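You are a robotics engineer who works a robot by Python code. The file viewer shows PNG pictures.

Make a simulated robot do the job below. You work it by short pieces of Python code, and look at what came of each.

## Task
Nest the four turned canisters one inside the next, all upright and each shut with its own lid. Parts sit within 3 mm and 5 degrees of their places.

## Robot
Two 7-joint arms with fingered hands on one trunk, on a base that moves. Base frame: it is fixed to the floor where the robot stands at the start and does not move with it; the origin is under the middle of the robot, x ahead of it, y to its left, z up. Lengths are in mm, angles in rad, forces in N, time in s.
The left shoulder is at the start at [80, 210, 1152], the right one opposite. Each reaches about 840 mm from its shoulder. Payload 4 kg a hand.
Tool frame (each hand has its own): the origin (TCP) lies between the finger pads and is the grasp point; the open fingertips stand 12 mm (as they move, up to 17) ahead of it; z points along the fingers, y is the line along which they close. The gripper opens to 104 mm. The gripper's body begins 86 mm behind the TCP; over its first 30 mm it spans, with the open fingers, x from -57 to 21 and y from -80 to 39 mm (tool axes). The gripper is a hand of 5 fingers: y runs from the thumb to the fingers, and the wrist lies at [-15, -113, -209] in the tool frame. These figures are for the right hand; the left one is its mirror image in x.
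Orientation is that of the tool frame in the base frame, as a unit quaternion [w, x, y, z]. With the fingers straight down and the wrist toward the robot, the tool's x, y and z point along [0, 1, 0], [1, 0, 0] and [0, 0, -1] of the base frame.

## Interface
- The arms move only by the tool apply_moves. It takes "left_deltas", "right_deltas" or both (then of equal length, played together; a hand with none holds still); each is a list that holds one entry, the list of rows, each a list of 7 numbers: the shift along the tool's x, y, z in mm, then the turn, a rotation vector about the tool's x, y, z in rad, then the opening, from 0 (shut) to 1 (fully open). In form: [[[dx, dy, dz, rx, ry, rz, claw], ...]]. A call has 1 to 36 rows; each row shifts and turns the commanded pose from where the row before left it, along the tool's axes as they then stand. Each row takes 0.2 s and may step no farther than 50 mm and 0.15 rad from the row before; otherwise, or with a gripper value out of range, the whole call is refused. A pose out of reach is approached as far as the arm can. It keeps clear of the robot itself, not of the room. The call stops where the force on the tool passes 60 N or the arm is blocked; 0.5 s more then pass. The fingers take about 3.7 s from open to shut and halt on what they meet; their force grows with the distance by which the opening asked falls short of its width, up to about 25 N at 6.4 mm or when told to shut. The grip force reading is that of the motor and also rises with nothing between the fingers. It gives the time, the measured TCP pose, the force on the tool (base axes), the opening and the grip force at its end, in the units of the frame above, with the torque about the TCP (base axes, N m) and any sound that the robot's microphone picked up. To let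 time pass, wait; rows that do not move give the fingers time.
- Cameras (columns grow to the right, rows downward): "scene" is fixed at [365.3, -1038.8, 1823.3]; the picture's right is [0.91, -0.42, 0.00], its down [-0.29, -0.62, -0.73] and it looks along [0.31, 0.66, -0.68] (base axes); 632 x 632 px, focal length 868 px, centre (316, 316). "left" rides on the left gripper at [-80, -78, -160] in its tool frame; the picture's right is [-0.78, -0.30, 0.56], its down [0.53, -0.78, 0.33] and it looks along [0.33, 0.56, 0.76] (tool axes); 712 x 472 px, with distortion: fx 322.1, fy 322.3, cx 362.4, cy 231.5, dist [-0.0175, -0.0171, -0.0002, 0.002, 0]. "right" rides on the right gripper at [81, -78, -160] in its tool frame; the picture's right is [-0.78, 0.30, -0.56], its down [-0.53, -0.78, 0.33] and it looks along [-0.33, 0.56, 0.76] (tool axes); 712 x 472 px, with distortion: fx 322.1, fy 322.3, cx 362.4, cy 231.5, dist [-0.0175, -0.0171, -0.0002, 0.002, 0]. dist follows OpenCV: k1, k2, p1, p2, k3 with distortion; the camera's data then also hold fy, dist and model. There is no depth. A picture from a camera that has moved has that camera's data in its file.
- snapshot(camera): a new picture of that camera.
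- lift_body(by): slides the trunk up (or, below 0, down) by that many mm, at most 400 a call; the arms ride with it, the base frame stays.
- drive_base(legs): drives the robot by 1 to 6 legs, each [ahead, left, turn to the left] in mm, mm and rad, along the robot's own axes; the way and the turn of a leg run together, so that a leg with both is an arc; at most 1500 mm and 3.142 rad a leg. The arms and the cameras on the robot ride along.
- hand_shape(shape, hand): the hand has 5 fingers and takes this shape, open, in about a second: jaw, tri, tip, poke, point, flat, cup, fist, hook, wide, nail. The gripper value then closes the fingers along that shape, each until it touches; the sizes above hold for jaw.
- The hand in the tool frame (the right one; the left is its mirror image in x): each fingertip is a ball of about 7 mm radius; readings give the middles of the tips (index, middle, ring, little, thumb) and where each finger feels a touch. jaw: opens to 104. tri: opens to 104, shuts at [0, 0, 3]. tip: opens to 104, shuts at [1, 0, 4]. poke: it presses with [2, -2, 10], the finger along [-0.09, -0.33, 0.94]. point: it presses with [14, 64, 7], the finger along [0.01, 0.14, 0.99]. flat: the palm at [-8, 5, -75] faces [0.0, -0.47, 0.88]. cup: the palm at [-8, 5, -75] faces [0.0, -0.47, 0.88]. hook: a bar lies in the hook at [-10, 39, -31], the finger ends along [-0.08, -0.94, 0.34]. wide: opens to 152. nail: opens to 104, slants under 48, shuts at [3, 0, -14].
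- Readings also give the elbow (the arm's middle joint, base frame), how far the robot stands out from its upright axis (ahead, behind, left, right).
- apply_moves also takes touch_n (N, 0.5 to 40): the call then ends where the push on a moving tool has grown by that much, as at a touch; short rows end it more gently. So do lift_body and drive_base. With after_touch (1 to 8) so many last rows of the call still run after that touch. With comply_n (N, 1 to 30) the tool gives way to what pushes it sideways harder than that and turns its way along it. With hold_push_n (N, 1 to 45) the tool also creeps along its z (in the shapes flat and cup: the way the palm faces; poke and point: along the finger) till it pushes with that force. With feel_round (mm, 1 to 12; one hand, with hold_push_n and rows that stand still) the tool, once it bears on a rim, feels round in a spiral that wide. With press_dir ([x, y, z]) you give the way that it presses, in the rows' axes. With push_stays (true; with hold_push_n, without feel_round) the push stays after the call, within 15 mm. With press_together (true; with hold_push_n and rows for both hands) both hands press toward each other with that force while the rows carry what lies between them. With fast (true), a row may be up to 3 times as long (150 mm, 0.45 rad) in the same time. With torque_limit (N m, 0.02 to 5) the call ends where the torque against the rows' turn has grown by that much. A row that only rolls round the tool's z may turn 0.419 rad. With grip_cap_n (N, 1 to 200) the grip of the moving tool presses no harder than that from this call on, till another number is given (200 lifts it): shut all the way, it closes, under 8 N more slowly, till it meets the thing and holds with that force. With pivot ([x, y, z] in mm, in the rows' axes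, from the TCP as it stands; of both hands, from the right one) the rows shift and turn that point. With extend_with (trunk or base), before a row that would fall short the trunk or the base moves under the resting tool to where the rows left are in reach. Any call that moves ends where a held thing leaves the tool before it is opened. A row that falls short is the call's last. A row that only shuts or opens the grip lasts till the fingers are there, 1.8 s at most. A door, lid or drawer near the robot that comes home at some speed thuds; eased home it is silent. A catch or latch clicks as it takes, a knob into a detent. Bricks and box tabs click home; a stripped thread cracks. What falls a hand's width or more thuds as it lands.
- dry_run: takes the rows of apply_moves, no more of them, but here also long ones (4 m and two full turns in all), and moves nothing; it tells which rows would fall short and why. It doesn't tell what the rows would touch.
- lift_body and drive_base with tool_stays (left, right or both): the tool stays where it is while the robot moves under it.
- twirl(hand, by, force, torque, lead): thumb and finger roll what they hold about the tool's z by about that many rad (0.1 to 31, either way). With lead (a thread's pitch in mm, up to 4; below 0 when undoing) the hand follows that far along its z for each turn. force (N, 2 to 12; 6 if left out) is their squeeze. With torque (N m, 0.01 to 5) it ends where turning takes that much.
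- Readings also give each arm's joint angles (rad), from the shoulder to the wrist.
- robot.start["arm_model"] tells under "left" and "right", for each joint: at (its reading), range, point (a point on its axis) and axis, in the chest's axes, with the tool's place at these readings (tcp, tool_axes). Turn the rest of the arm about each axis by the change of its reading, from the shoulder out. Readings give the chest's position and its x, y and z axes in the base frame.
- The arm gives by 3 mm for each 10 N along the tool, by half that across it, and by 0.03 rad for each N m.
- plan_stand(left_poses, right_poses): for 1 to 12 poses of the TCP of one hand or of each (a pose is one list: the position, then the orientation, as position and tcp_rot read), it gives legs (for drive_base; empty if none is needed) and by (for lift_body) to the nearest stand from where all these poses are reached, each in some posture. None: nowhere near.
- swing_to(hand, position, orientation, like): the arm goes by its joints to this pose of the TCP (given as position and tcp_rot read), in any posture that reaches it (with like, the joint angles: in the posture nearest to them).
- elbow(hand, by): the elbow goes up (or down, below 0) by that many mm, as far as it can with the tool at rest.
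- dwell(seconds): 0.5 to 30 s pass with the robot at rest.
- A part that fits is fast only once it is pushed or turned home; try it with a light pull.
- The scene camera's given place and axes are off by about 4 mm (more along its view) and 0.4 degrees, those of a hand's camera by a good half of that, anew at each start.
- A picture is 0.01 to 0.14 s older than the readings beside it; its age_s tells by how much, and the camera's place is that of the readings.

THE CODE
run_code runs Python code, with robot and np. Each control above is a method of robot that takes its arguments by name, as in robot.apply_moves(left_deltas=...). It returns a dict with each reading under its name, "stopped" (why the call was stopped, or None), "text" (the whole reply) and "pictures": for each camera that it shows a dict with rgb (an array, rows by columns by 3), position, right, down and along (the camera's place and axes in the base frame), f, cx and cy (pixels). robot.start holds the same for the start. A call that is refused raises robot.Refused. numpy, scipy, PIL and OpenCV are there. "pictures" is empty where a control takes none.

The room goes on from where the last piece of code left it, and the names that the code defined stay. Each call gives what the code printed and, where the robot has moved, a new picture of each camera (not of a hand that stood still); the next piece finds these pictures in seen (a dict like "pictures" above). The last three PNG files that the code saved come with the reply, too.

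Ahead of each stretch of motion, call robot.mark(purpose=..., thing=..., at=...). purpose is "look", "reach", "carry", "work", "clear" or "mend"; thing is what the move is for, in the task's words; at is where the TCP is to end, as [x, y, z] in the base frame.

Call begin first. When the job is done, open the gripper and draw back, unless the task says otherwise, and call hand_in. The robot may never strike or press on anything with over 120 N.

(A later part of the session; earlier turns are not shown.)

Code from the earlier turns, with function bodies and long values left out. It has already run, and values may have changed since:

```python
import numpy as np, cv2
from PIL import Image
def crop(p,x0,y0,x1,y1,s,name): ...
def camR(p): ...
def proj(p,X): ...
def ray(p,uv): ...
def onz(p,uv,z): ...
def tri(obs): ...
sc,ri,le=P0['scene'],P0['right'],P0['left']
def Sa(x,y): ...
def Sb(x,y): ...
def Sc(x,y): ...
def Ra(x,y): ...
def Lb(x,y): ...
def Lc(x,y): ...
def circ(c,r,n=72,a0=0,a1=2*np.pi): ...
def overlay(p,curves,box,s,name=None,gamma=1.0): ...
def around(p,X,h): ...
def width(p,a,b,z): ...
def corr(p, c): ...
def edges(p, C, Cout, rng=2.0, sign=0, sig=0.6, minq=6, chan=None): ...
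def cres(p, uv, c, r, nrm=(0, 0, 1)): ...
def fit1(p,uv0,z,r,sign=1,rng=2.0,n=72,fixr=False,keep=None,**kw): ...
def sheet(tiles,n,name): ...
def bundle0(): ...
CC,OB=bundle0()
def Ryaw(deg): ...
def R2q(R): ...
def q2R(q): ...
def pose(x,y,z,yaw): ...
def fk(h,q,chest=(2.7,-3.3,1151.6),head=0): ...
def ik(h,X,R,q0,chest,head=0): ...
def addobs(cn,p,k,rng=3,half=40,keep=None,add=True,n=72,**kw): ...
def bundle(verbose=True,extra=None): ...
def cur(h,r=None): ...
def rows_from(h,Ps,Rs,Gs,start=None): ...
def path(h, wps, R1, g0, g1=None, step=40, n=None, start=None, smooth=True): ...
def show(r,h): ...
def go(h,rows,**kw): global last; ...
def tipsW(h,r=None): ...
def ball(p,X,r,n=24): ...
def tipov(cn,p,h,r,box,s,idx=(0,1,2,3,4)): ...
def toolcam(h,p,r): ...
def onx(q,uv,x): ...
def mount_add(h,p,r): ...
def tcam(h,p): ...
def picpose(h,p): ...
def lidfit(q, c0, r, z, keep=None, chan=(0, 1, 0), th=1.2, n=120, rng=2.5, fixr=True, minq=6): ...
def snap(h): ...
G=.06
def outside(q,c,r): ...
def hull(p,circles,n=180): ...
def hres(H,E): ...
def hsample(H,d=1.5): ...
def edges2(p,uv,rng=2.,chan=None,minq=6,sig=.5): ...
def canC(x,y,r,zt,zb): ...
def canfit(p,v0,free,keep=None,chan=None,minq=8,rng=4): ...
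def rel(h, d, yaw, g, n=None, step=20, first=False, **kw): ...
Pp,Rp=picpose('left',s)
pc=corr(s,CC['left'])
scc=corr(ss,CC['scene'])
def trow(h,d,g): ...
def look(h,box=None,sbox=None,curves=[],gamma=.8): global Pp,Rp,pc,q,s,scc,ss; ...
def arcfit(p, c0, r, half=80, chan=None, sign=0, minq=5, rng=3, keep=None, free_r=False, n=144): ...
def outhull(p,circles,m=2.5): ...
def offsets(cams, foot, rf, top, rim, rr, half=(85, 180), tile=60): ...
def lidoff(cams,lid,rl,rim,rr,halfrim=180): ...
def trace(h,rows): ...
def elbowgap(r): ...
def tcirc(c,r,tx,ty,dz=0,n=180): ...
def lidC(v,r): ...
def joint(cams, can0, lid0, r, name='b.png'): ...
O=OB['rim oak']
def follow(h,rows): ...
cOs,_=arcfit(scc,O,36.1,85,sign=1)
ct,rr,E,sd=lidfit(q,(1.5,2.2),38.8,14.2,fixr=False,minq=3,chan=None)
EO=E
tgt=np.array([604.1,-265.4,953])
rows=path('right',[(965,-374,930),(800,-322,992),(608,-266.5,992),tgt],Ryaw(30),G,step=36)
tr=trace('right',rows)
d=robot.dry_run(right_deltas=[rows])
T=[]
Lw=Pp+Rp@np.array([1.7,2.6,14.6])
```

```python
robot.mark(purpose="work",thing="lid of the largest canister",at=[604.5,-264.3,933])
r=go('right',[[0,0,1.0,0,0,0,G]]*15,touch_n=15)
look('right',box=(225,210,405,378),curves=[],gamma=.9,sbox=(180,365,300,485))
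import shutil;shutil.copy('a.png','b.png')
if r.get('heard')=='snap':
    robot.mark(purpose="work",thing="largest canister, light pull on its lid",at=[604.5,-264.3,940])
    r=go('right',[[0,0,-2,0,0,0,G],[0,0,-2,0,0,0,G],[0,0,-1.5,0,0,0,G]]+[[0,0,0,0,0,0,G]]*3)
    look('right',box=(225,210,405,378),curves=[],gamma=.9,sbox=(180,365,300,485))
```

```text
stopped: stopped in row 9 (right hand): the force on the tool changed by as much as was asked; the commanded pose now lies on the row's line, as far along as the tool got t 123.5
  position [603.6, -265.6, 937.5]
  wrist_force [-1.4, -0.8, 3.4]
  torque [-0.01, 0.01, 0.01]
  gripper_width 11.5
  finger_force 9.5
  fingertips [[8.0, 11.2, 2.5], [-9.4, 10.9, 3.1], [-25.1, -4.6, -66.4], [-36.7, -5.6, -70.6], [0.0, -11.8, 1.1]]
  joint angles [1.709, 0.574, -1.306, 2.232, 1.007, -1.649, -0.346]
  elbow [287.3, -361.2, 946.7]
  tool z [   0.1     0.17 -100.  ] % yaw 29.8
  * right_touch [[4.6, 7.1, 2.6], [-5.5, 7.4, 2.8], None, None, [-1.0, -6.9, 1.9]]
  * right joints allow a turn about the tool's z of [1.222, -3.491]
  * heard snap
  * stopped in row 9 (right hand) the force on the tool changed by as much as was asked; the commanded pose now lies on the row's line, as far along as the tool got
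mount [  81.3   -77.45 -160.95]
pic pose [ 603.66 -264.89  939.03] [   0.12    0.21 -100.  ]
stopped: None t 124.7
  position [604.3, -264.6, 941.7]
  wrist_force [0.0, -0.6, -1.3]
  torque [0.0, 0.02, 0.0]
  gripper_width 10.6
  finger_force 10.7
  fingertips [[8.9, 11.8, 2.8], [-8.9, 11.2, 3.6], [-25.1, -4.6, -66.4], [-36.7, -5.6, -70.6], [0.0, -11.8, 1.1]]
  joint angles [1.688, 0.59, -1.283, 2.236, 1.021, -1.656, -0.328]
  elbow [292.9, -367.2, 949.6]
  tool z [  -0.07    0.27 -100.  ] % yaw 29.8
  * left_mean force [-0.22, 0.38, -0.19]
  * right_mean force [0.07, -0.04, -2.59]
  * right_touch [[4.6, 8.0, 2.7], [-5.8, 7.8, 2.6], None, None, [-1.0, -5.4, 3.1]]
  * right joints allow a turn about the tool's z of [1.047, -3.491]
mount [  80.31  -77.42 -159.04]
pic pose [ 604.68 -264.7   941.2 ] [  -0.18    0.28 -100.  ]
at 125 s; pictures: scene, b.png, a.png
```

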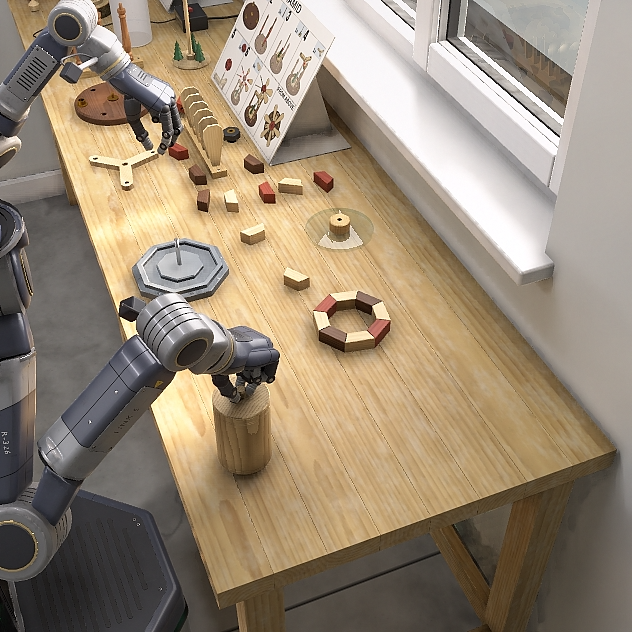

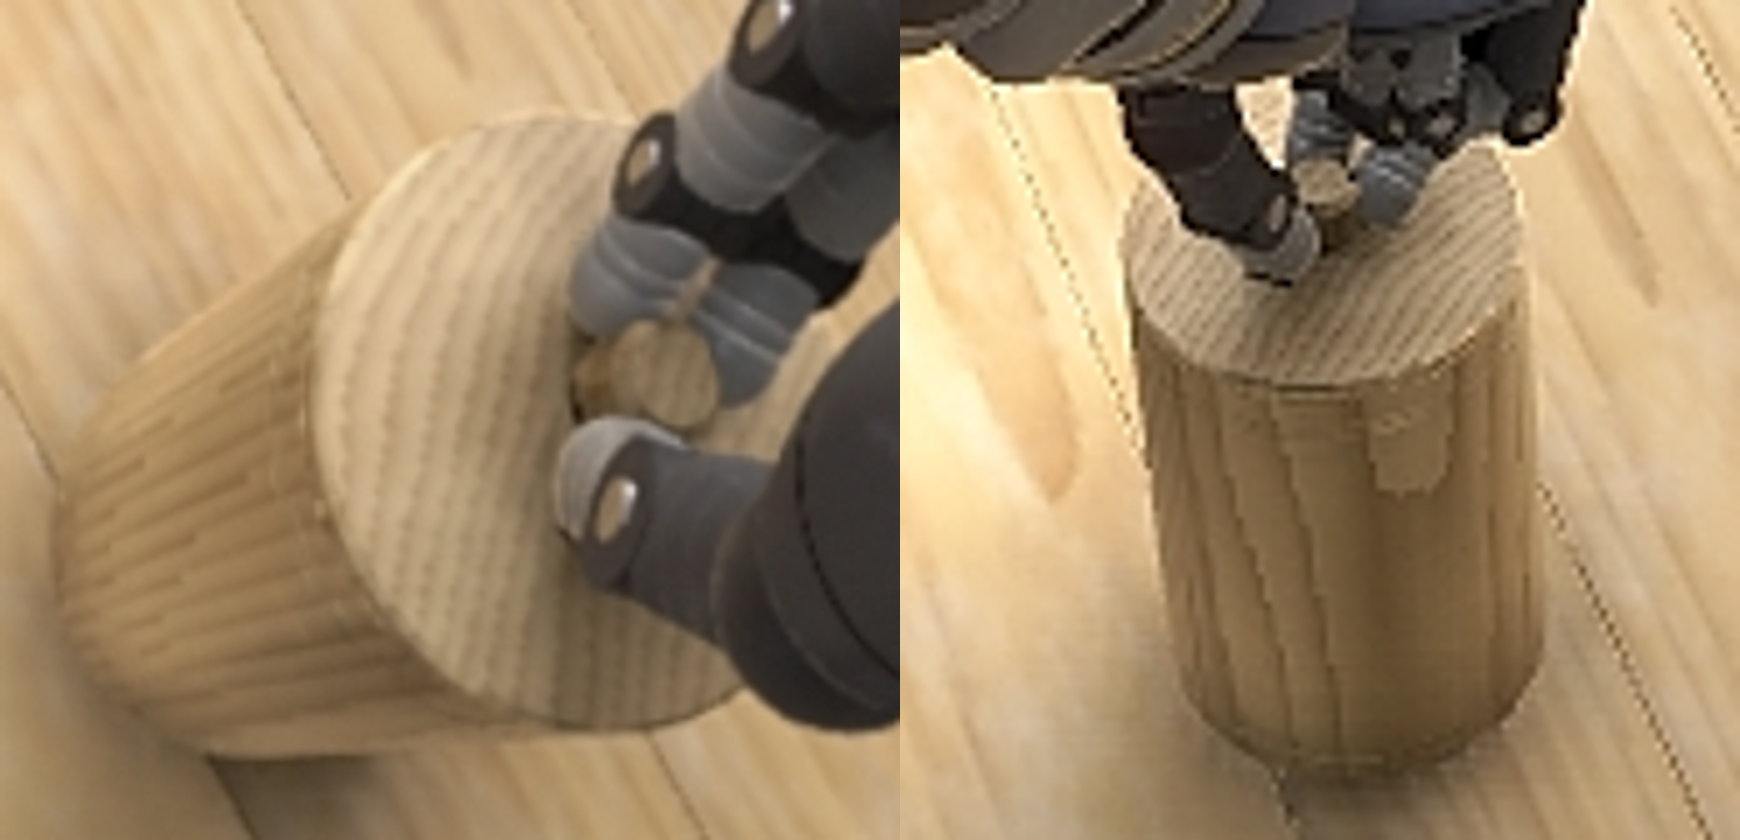

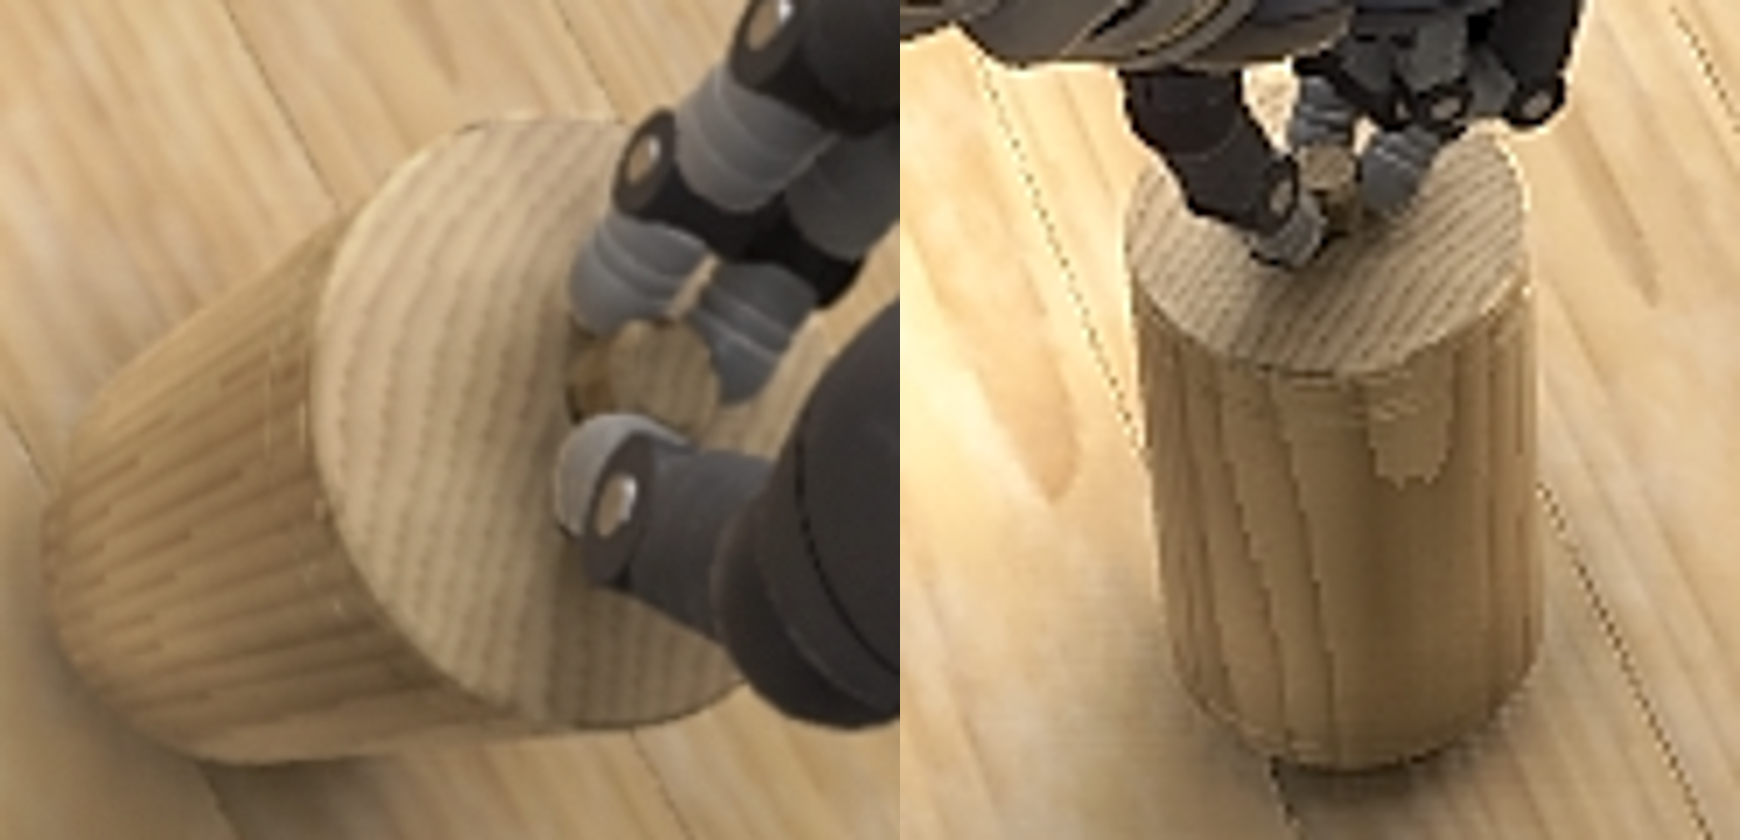

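```python
robot.mark(purpose="carry",thing="nested canisters back onto the bench",at=[604.3,-264.6,937.5])
r=go('right',[[0,0,2,0,0,0,G],[0,0,1.7,0,0,0,G],[0,0,1.1,0,0,0,G]])
robot.mark(purpose="clear",thing="nested canisters",at=[640,-320,1080])
r=go('right',[[0,0,0,0,0,0,.25]])
rows=path('right',[(604.5,-265,1020),(640,-320,1080)],Ryaw(25),1.0,n=14)
last=robot.apply_moves(right_deltas=[rows],left_deltas=[[[0,0,0,0,0,0,1.0]]*14]);show(last,'right');show(last,'left')
s=snap('right');pc=corr(s,CC['right']);ss=robot.snapshot(camera='scene')['pictures']['scene'];scc=corr(ss,CC['scene'])
Image.fromarray(np.hstack([overlay(pc,[],around(pc,[607,-264,880],75),6),overlay(scc,[],(165,350,315,500),6)])).save('a.png')
Image.fromarray(np.hstack([sc['rgb'],ss['rgb']])).save('b.png')
v=joint([('right',pc,1,None,3),('scene',scc,.8,None,6)],[606.8,-263.3,39.7,920.26,801.5],np.array([606.8,-263.3,922]),39.5,name='c.png')
```

```text
stopped: None t 126.1
  position [606.0, -263.8, 937.2]
  wrist_force [-1.4, -0.7, 5.9]
  torque [-0.06, 0.01, 0.0]
  gripper_width 11.0
  finger_force 9.9
  fingertips [[8.9, 11.8, 2.8], [-9.5, 10.4, 2.7], [-25.1, -4.6, -66.4], [-36.7, -5.6, -70.6], [0.0, -11.8, 1.1]]
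  joint angles [1.702, 0.574, -1.302, 2.231, 1.004, -1.649, -0.342]
  elbow [290.9, -366.2, 947.4]
  tool z [   0.37    0.25 -100.  ] % yaw 29.8
  * right_touch [[4.2, 7.4, 3.0], [-5.0, 6.6, 3.0], None, None, [-0.5, -6.6, 2.6]]
  * right joints allow a turn about the tool's z of [1.222, -3.491]
stopped: None t 128.9
  position [605.5, -264.2, 937.1]
  wrist_force [0.1, -0.8, -0.2]
  torque [0.0, 0.03, 0.0]
  gripper_width 28.0
  finger_force 0.2
  fingertips [[8.8, 20.3, 2.6], [-8.8, 20.3, 3.1], [-25.6, -6.6, -58.3], [-36.3, -8.8, -62.7], [0.0, -20.9, 2.9]]
  joint angles [1.698, 0.574, -1.299, 2.231, 1.005, -1.651, -0.34]
  elbow [292.3, -363.8, 946.7]
  tool z [  -0.07    0.27 -100.  ] % yaw 29.8
  * left_mean force [-0.08, 0.23, -0.03]
  * right_mean force [-0.45, -0.05, 0.41]
  * right joints allow a turn about the tool's z of [1.222, -3.491]
stopped: None t 132.7
  position [640.7, -321.1, 1078.9]
  wrist_force [0.4, -1.0, 0.3]
  torque [0.0, 0.02, 0.0]
  gripper_width 98.0
  finger_force 0.0
  fingertips [[9.0, 55.0, 3.6], [-10.0, 59.5, 3.8], [-25.2, -6.6, -55.8], [-37.0, -8.6, -61.6], [-0.4, -58.5, 1.9]]
  joint angles [1.401, 1.15, -0.829, 2.012, 1.452, -1.744, -0.04]
  elbow [363.7, -476.4, 1067.7]
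  tool z [   0.38    0.23 -100.  ] % yaw 25.2
  * left joints allow a turn about the tool's z of [2.618, -1.92]
  * right joints allow a turn about the tool's z of [1.396, -1.92]
stopped: None t 132.7
  position [659.9, 259.5, 1020.0]
  wrist_force [-0.2, 0.4, 0.0]
  torque [0.04, 0.02, 0.02]
  gripper_width 103.1
  finger_force 0.0
  fingertips [[-8.6, 56.0, 3.8], [7.2, 58.5, 4.1], [25.4, -6.7, -55.6], [36.0, -8.9, -62.5], [0.2, -59.6, 2.2]]
  joint angles [1.204, 0.899, -0.88, 2.049, 1.222, -1.752, -0.157]
  elbow [398.6, 428.1, 1005.5]
  tool z [  -0.45   -0.01 -100.  ] % yaw -34.7
  * left joints allow a turn about the tool's z of [2.618, -1.92]
  * right joints allow a turn about the tool's z of [1.396, -1.92]
mount [  80.41  -76.46 -159.01]
can [ 607.52 -261.51   39.7   920.26  801.5 ] 43 0.16
can [ 607.95 -263.45   39.7   920.26  801.5 ] 67 0.28
lid [ 607.17 -263.13  924.4 ] tilt deg [-2.05  1.15] need [-0.37 -0.17]
at 133 s; pictures: scene, right, left, a.png, b.png, c.png
```

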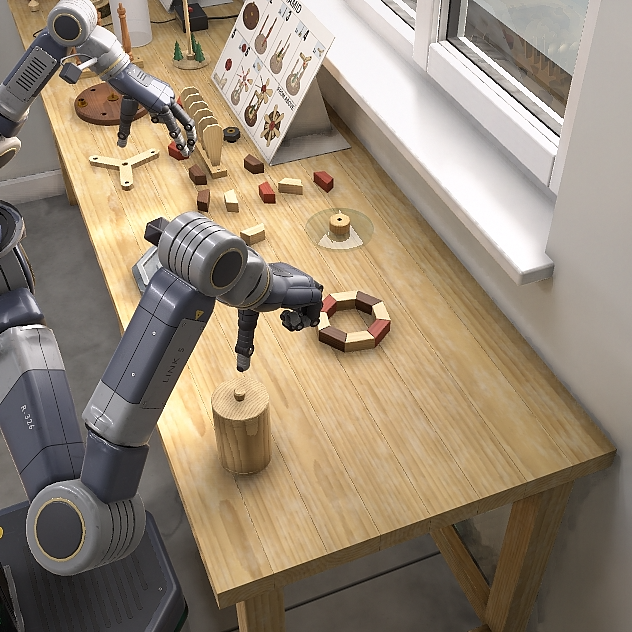

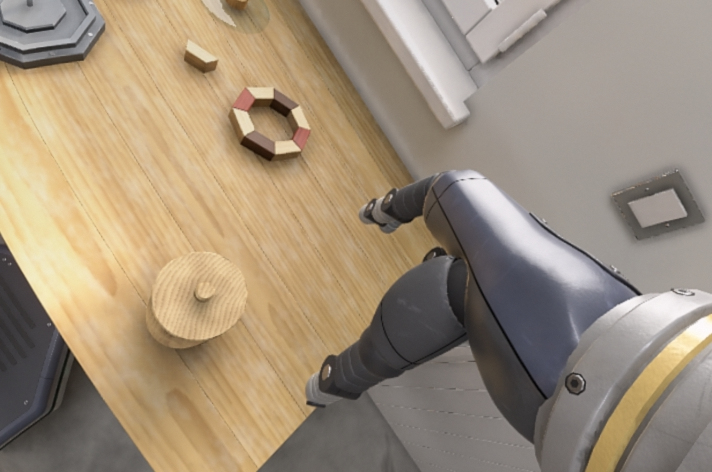

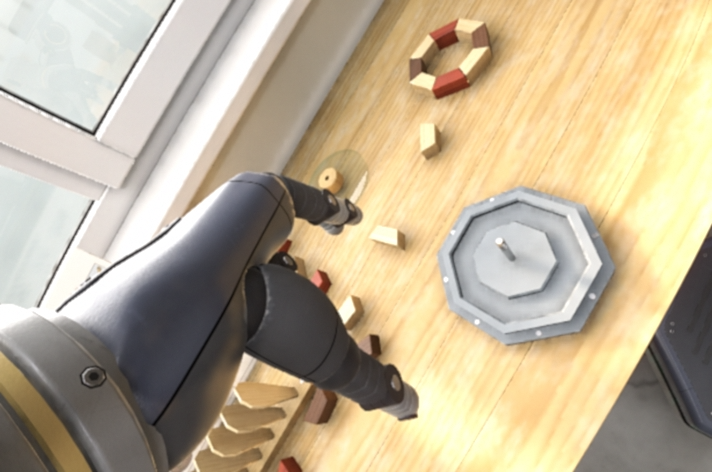

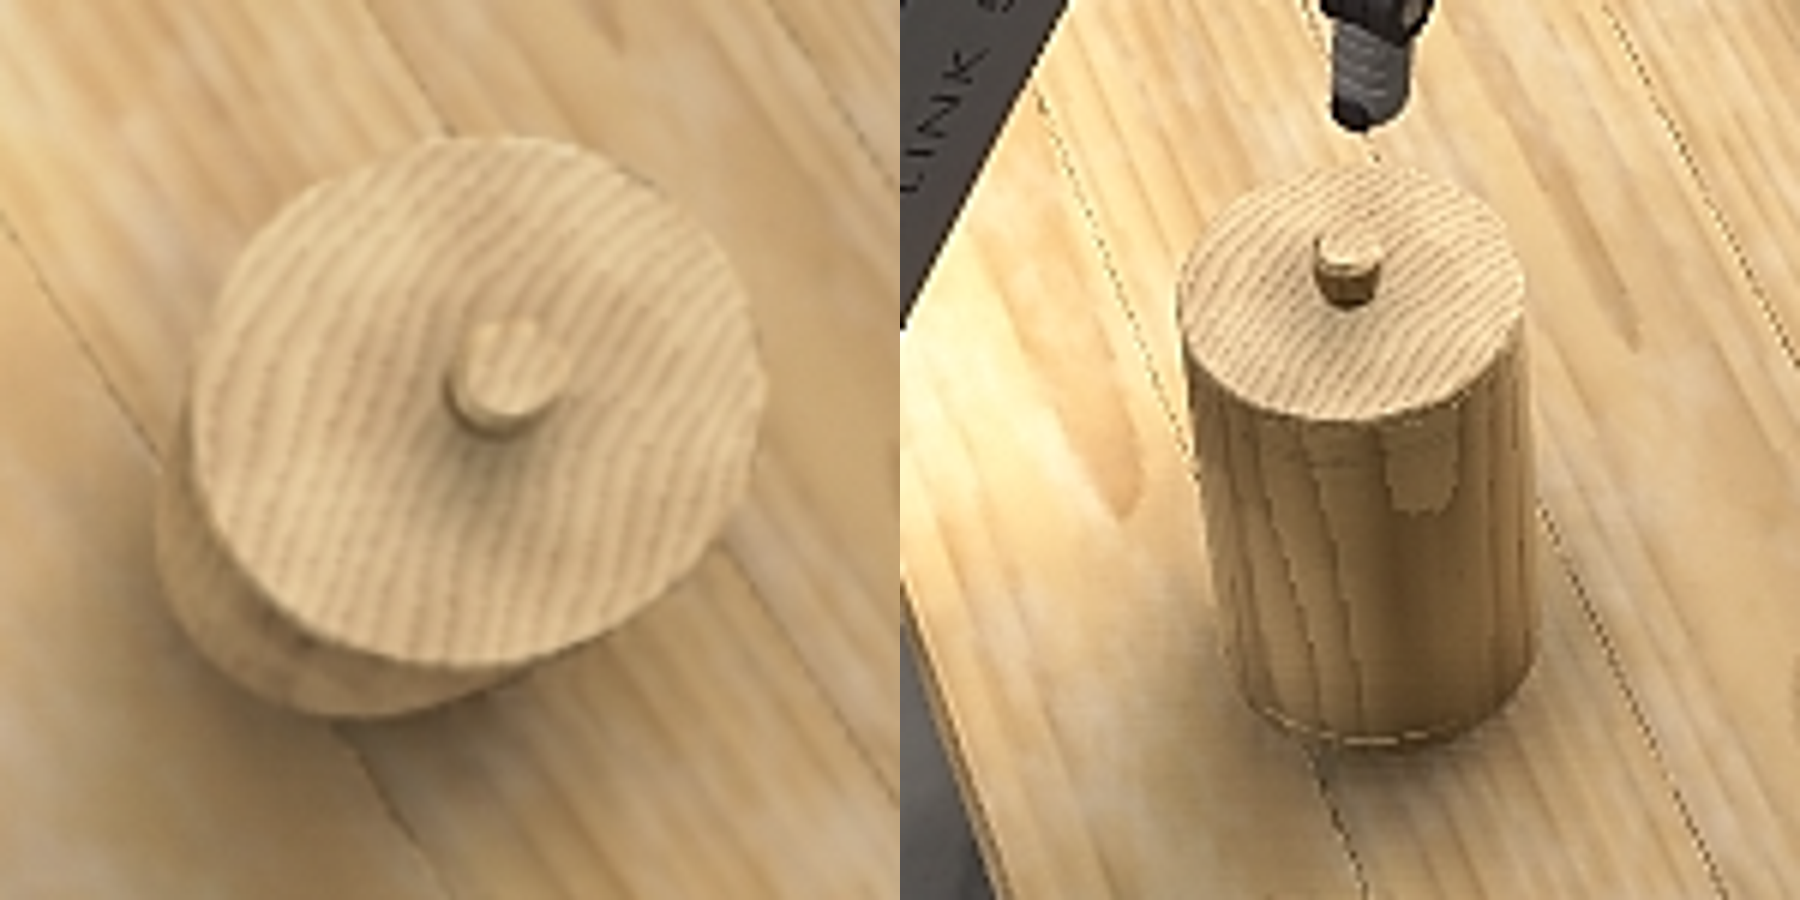

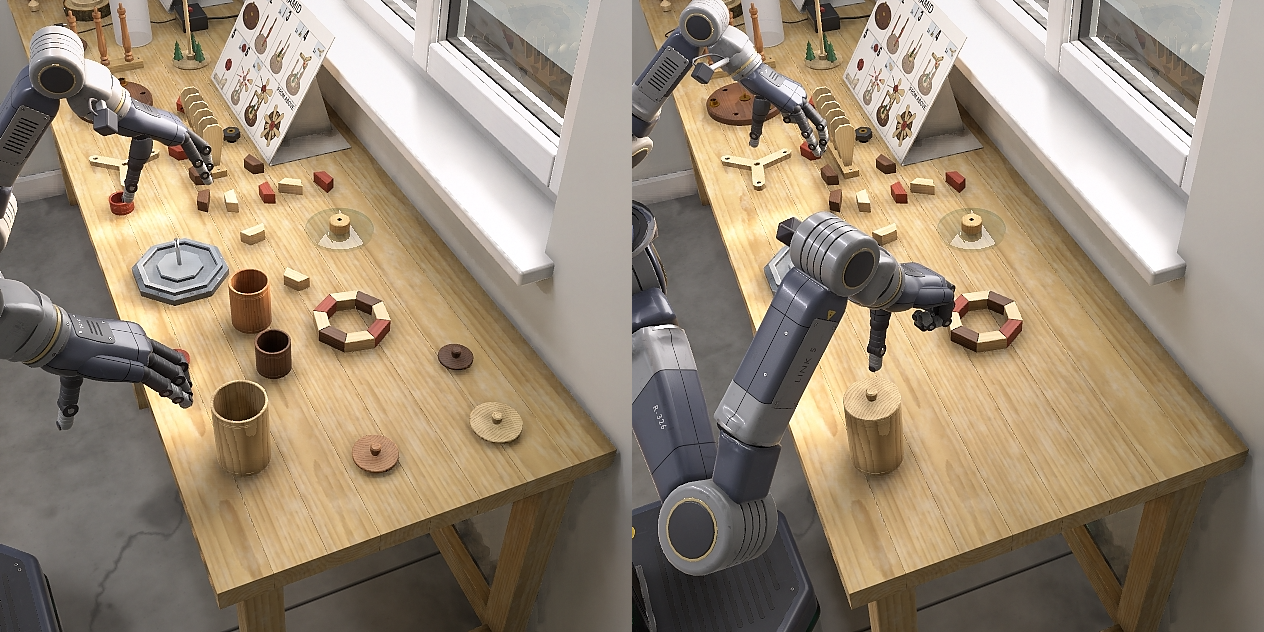

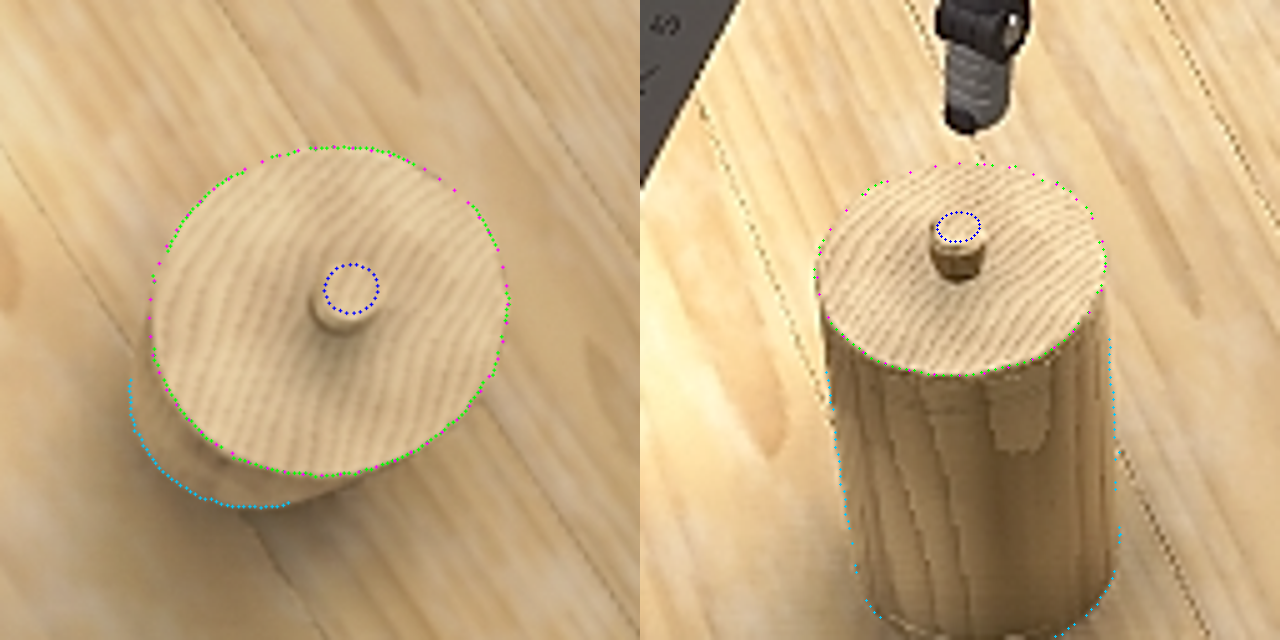

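Request:
hand_in()

```text
Handed in.
```

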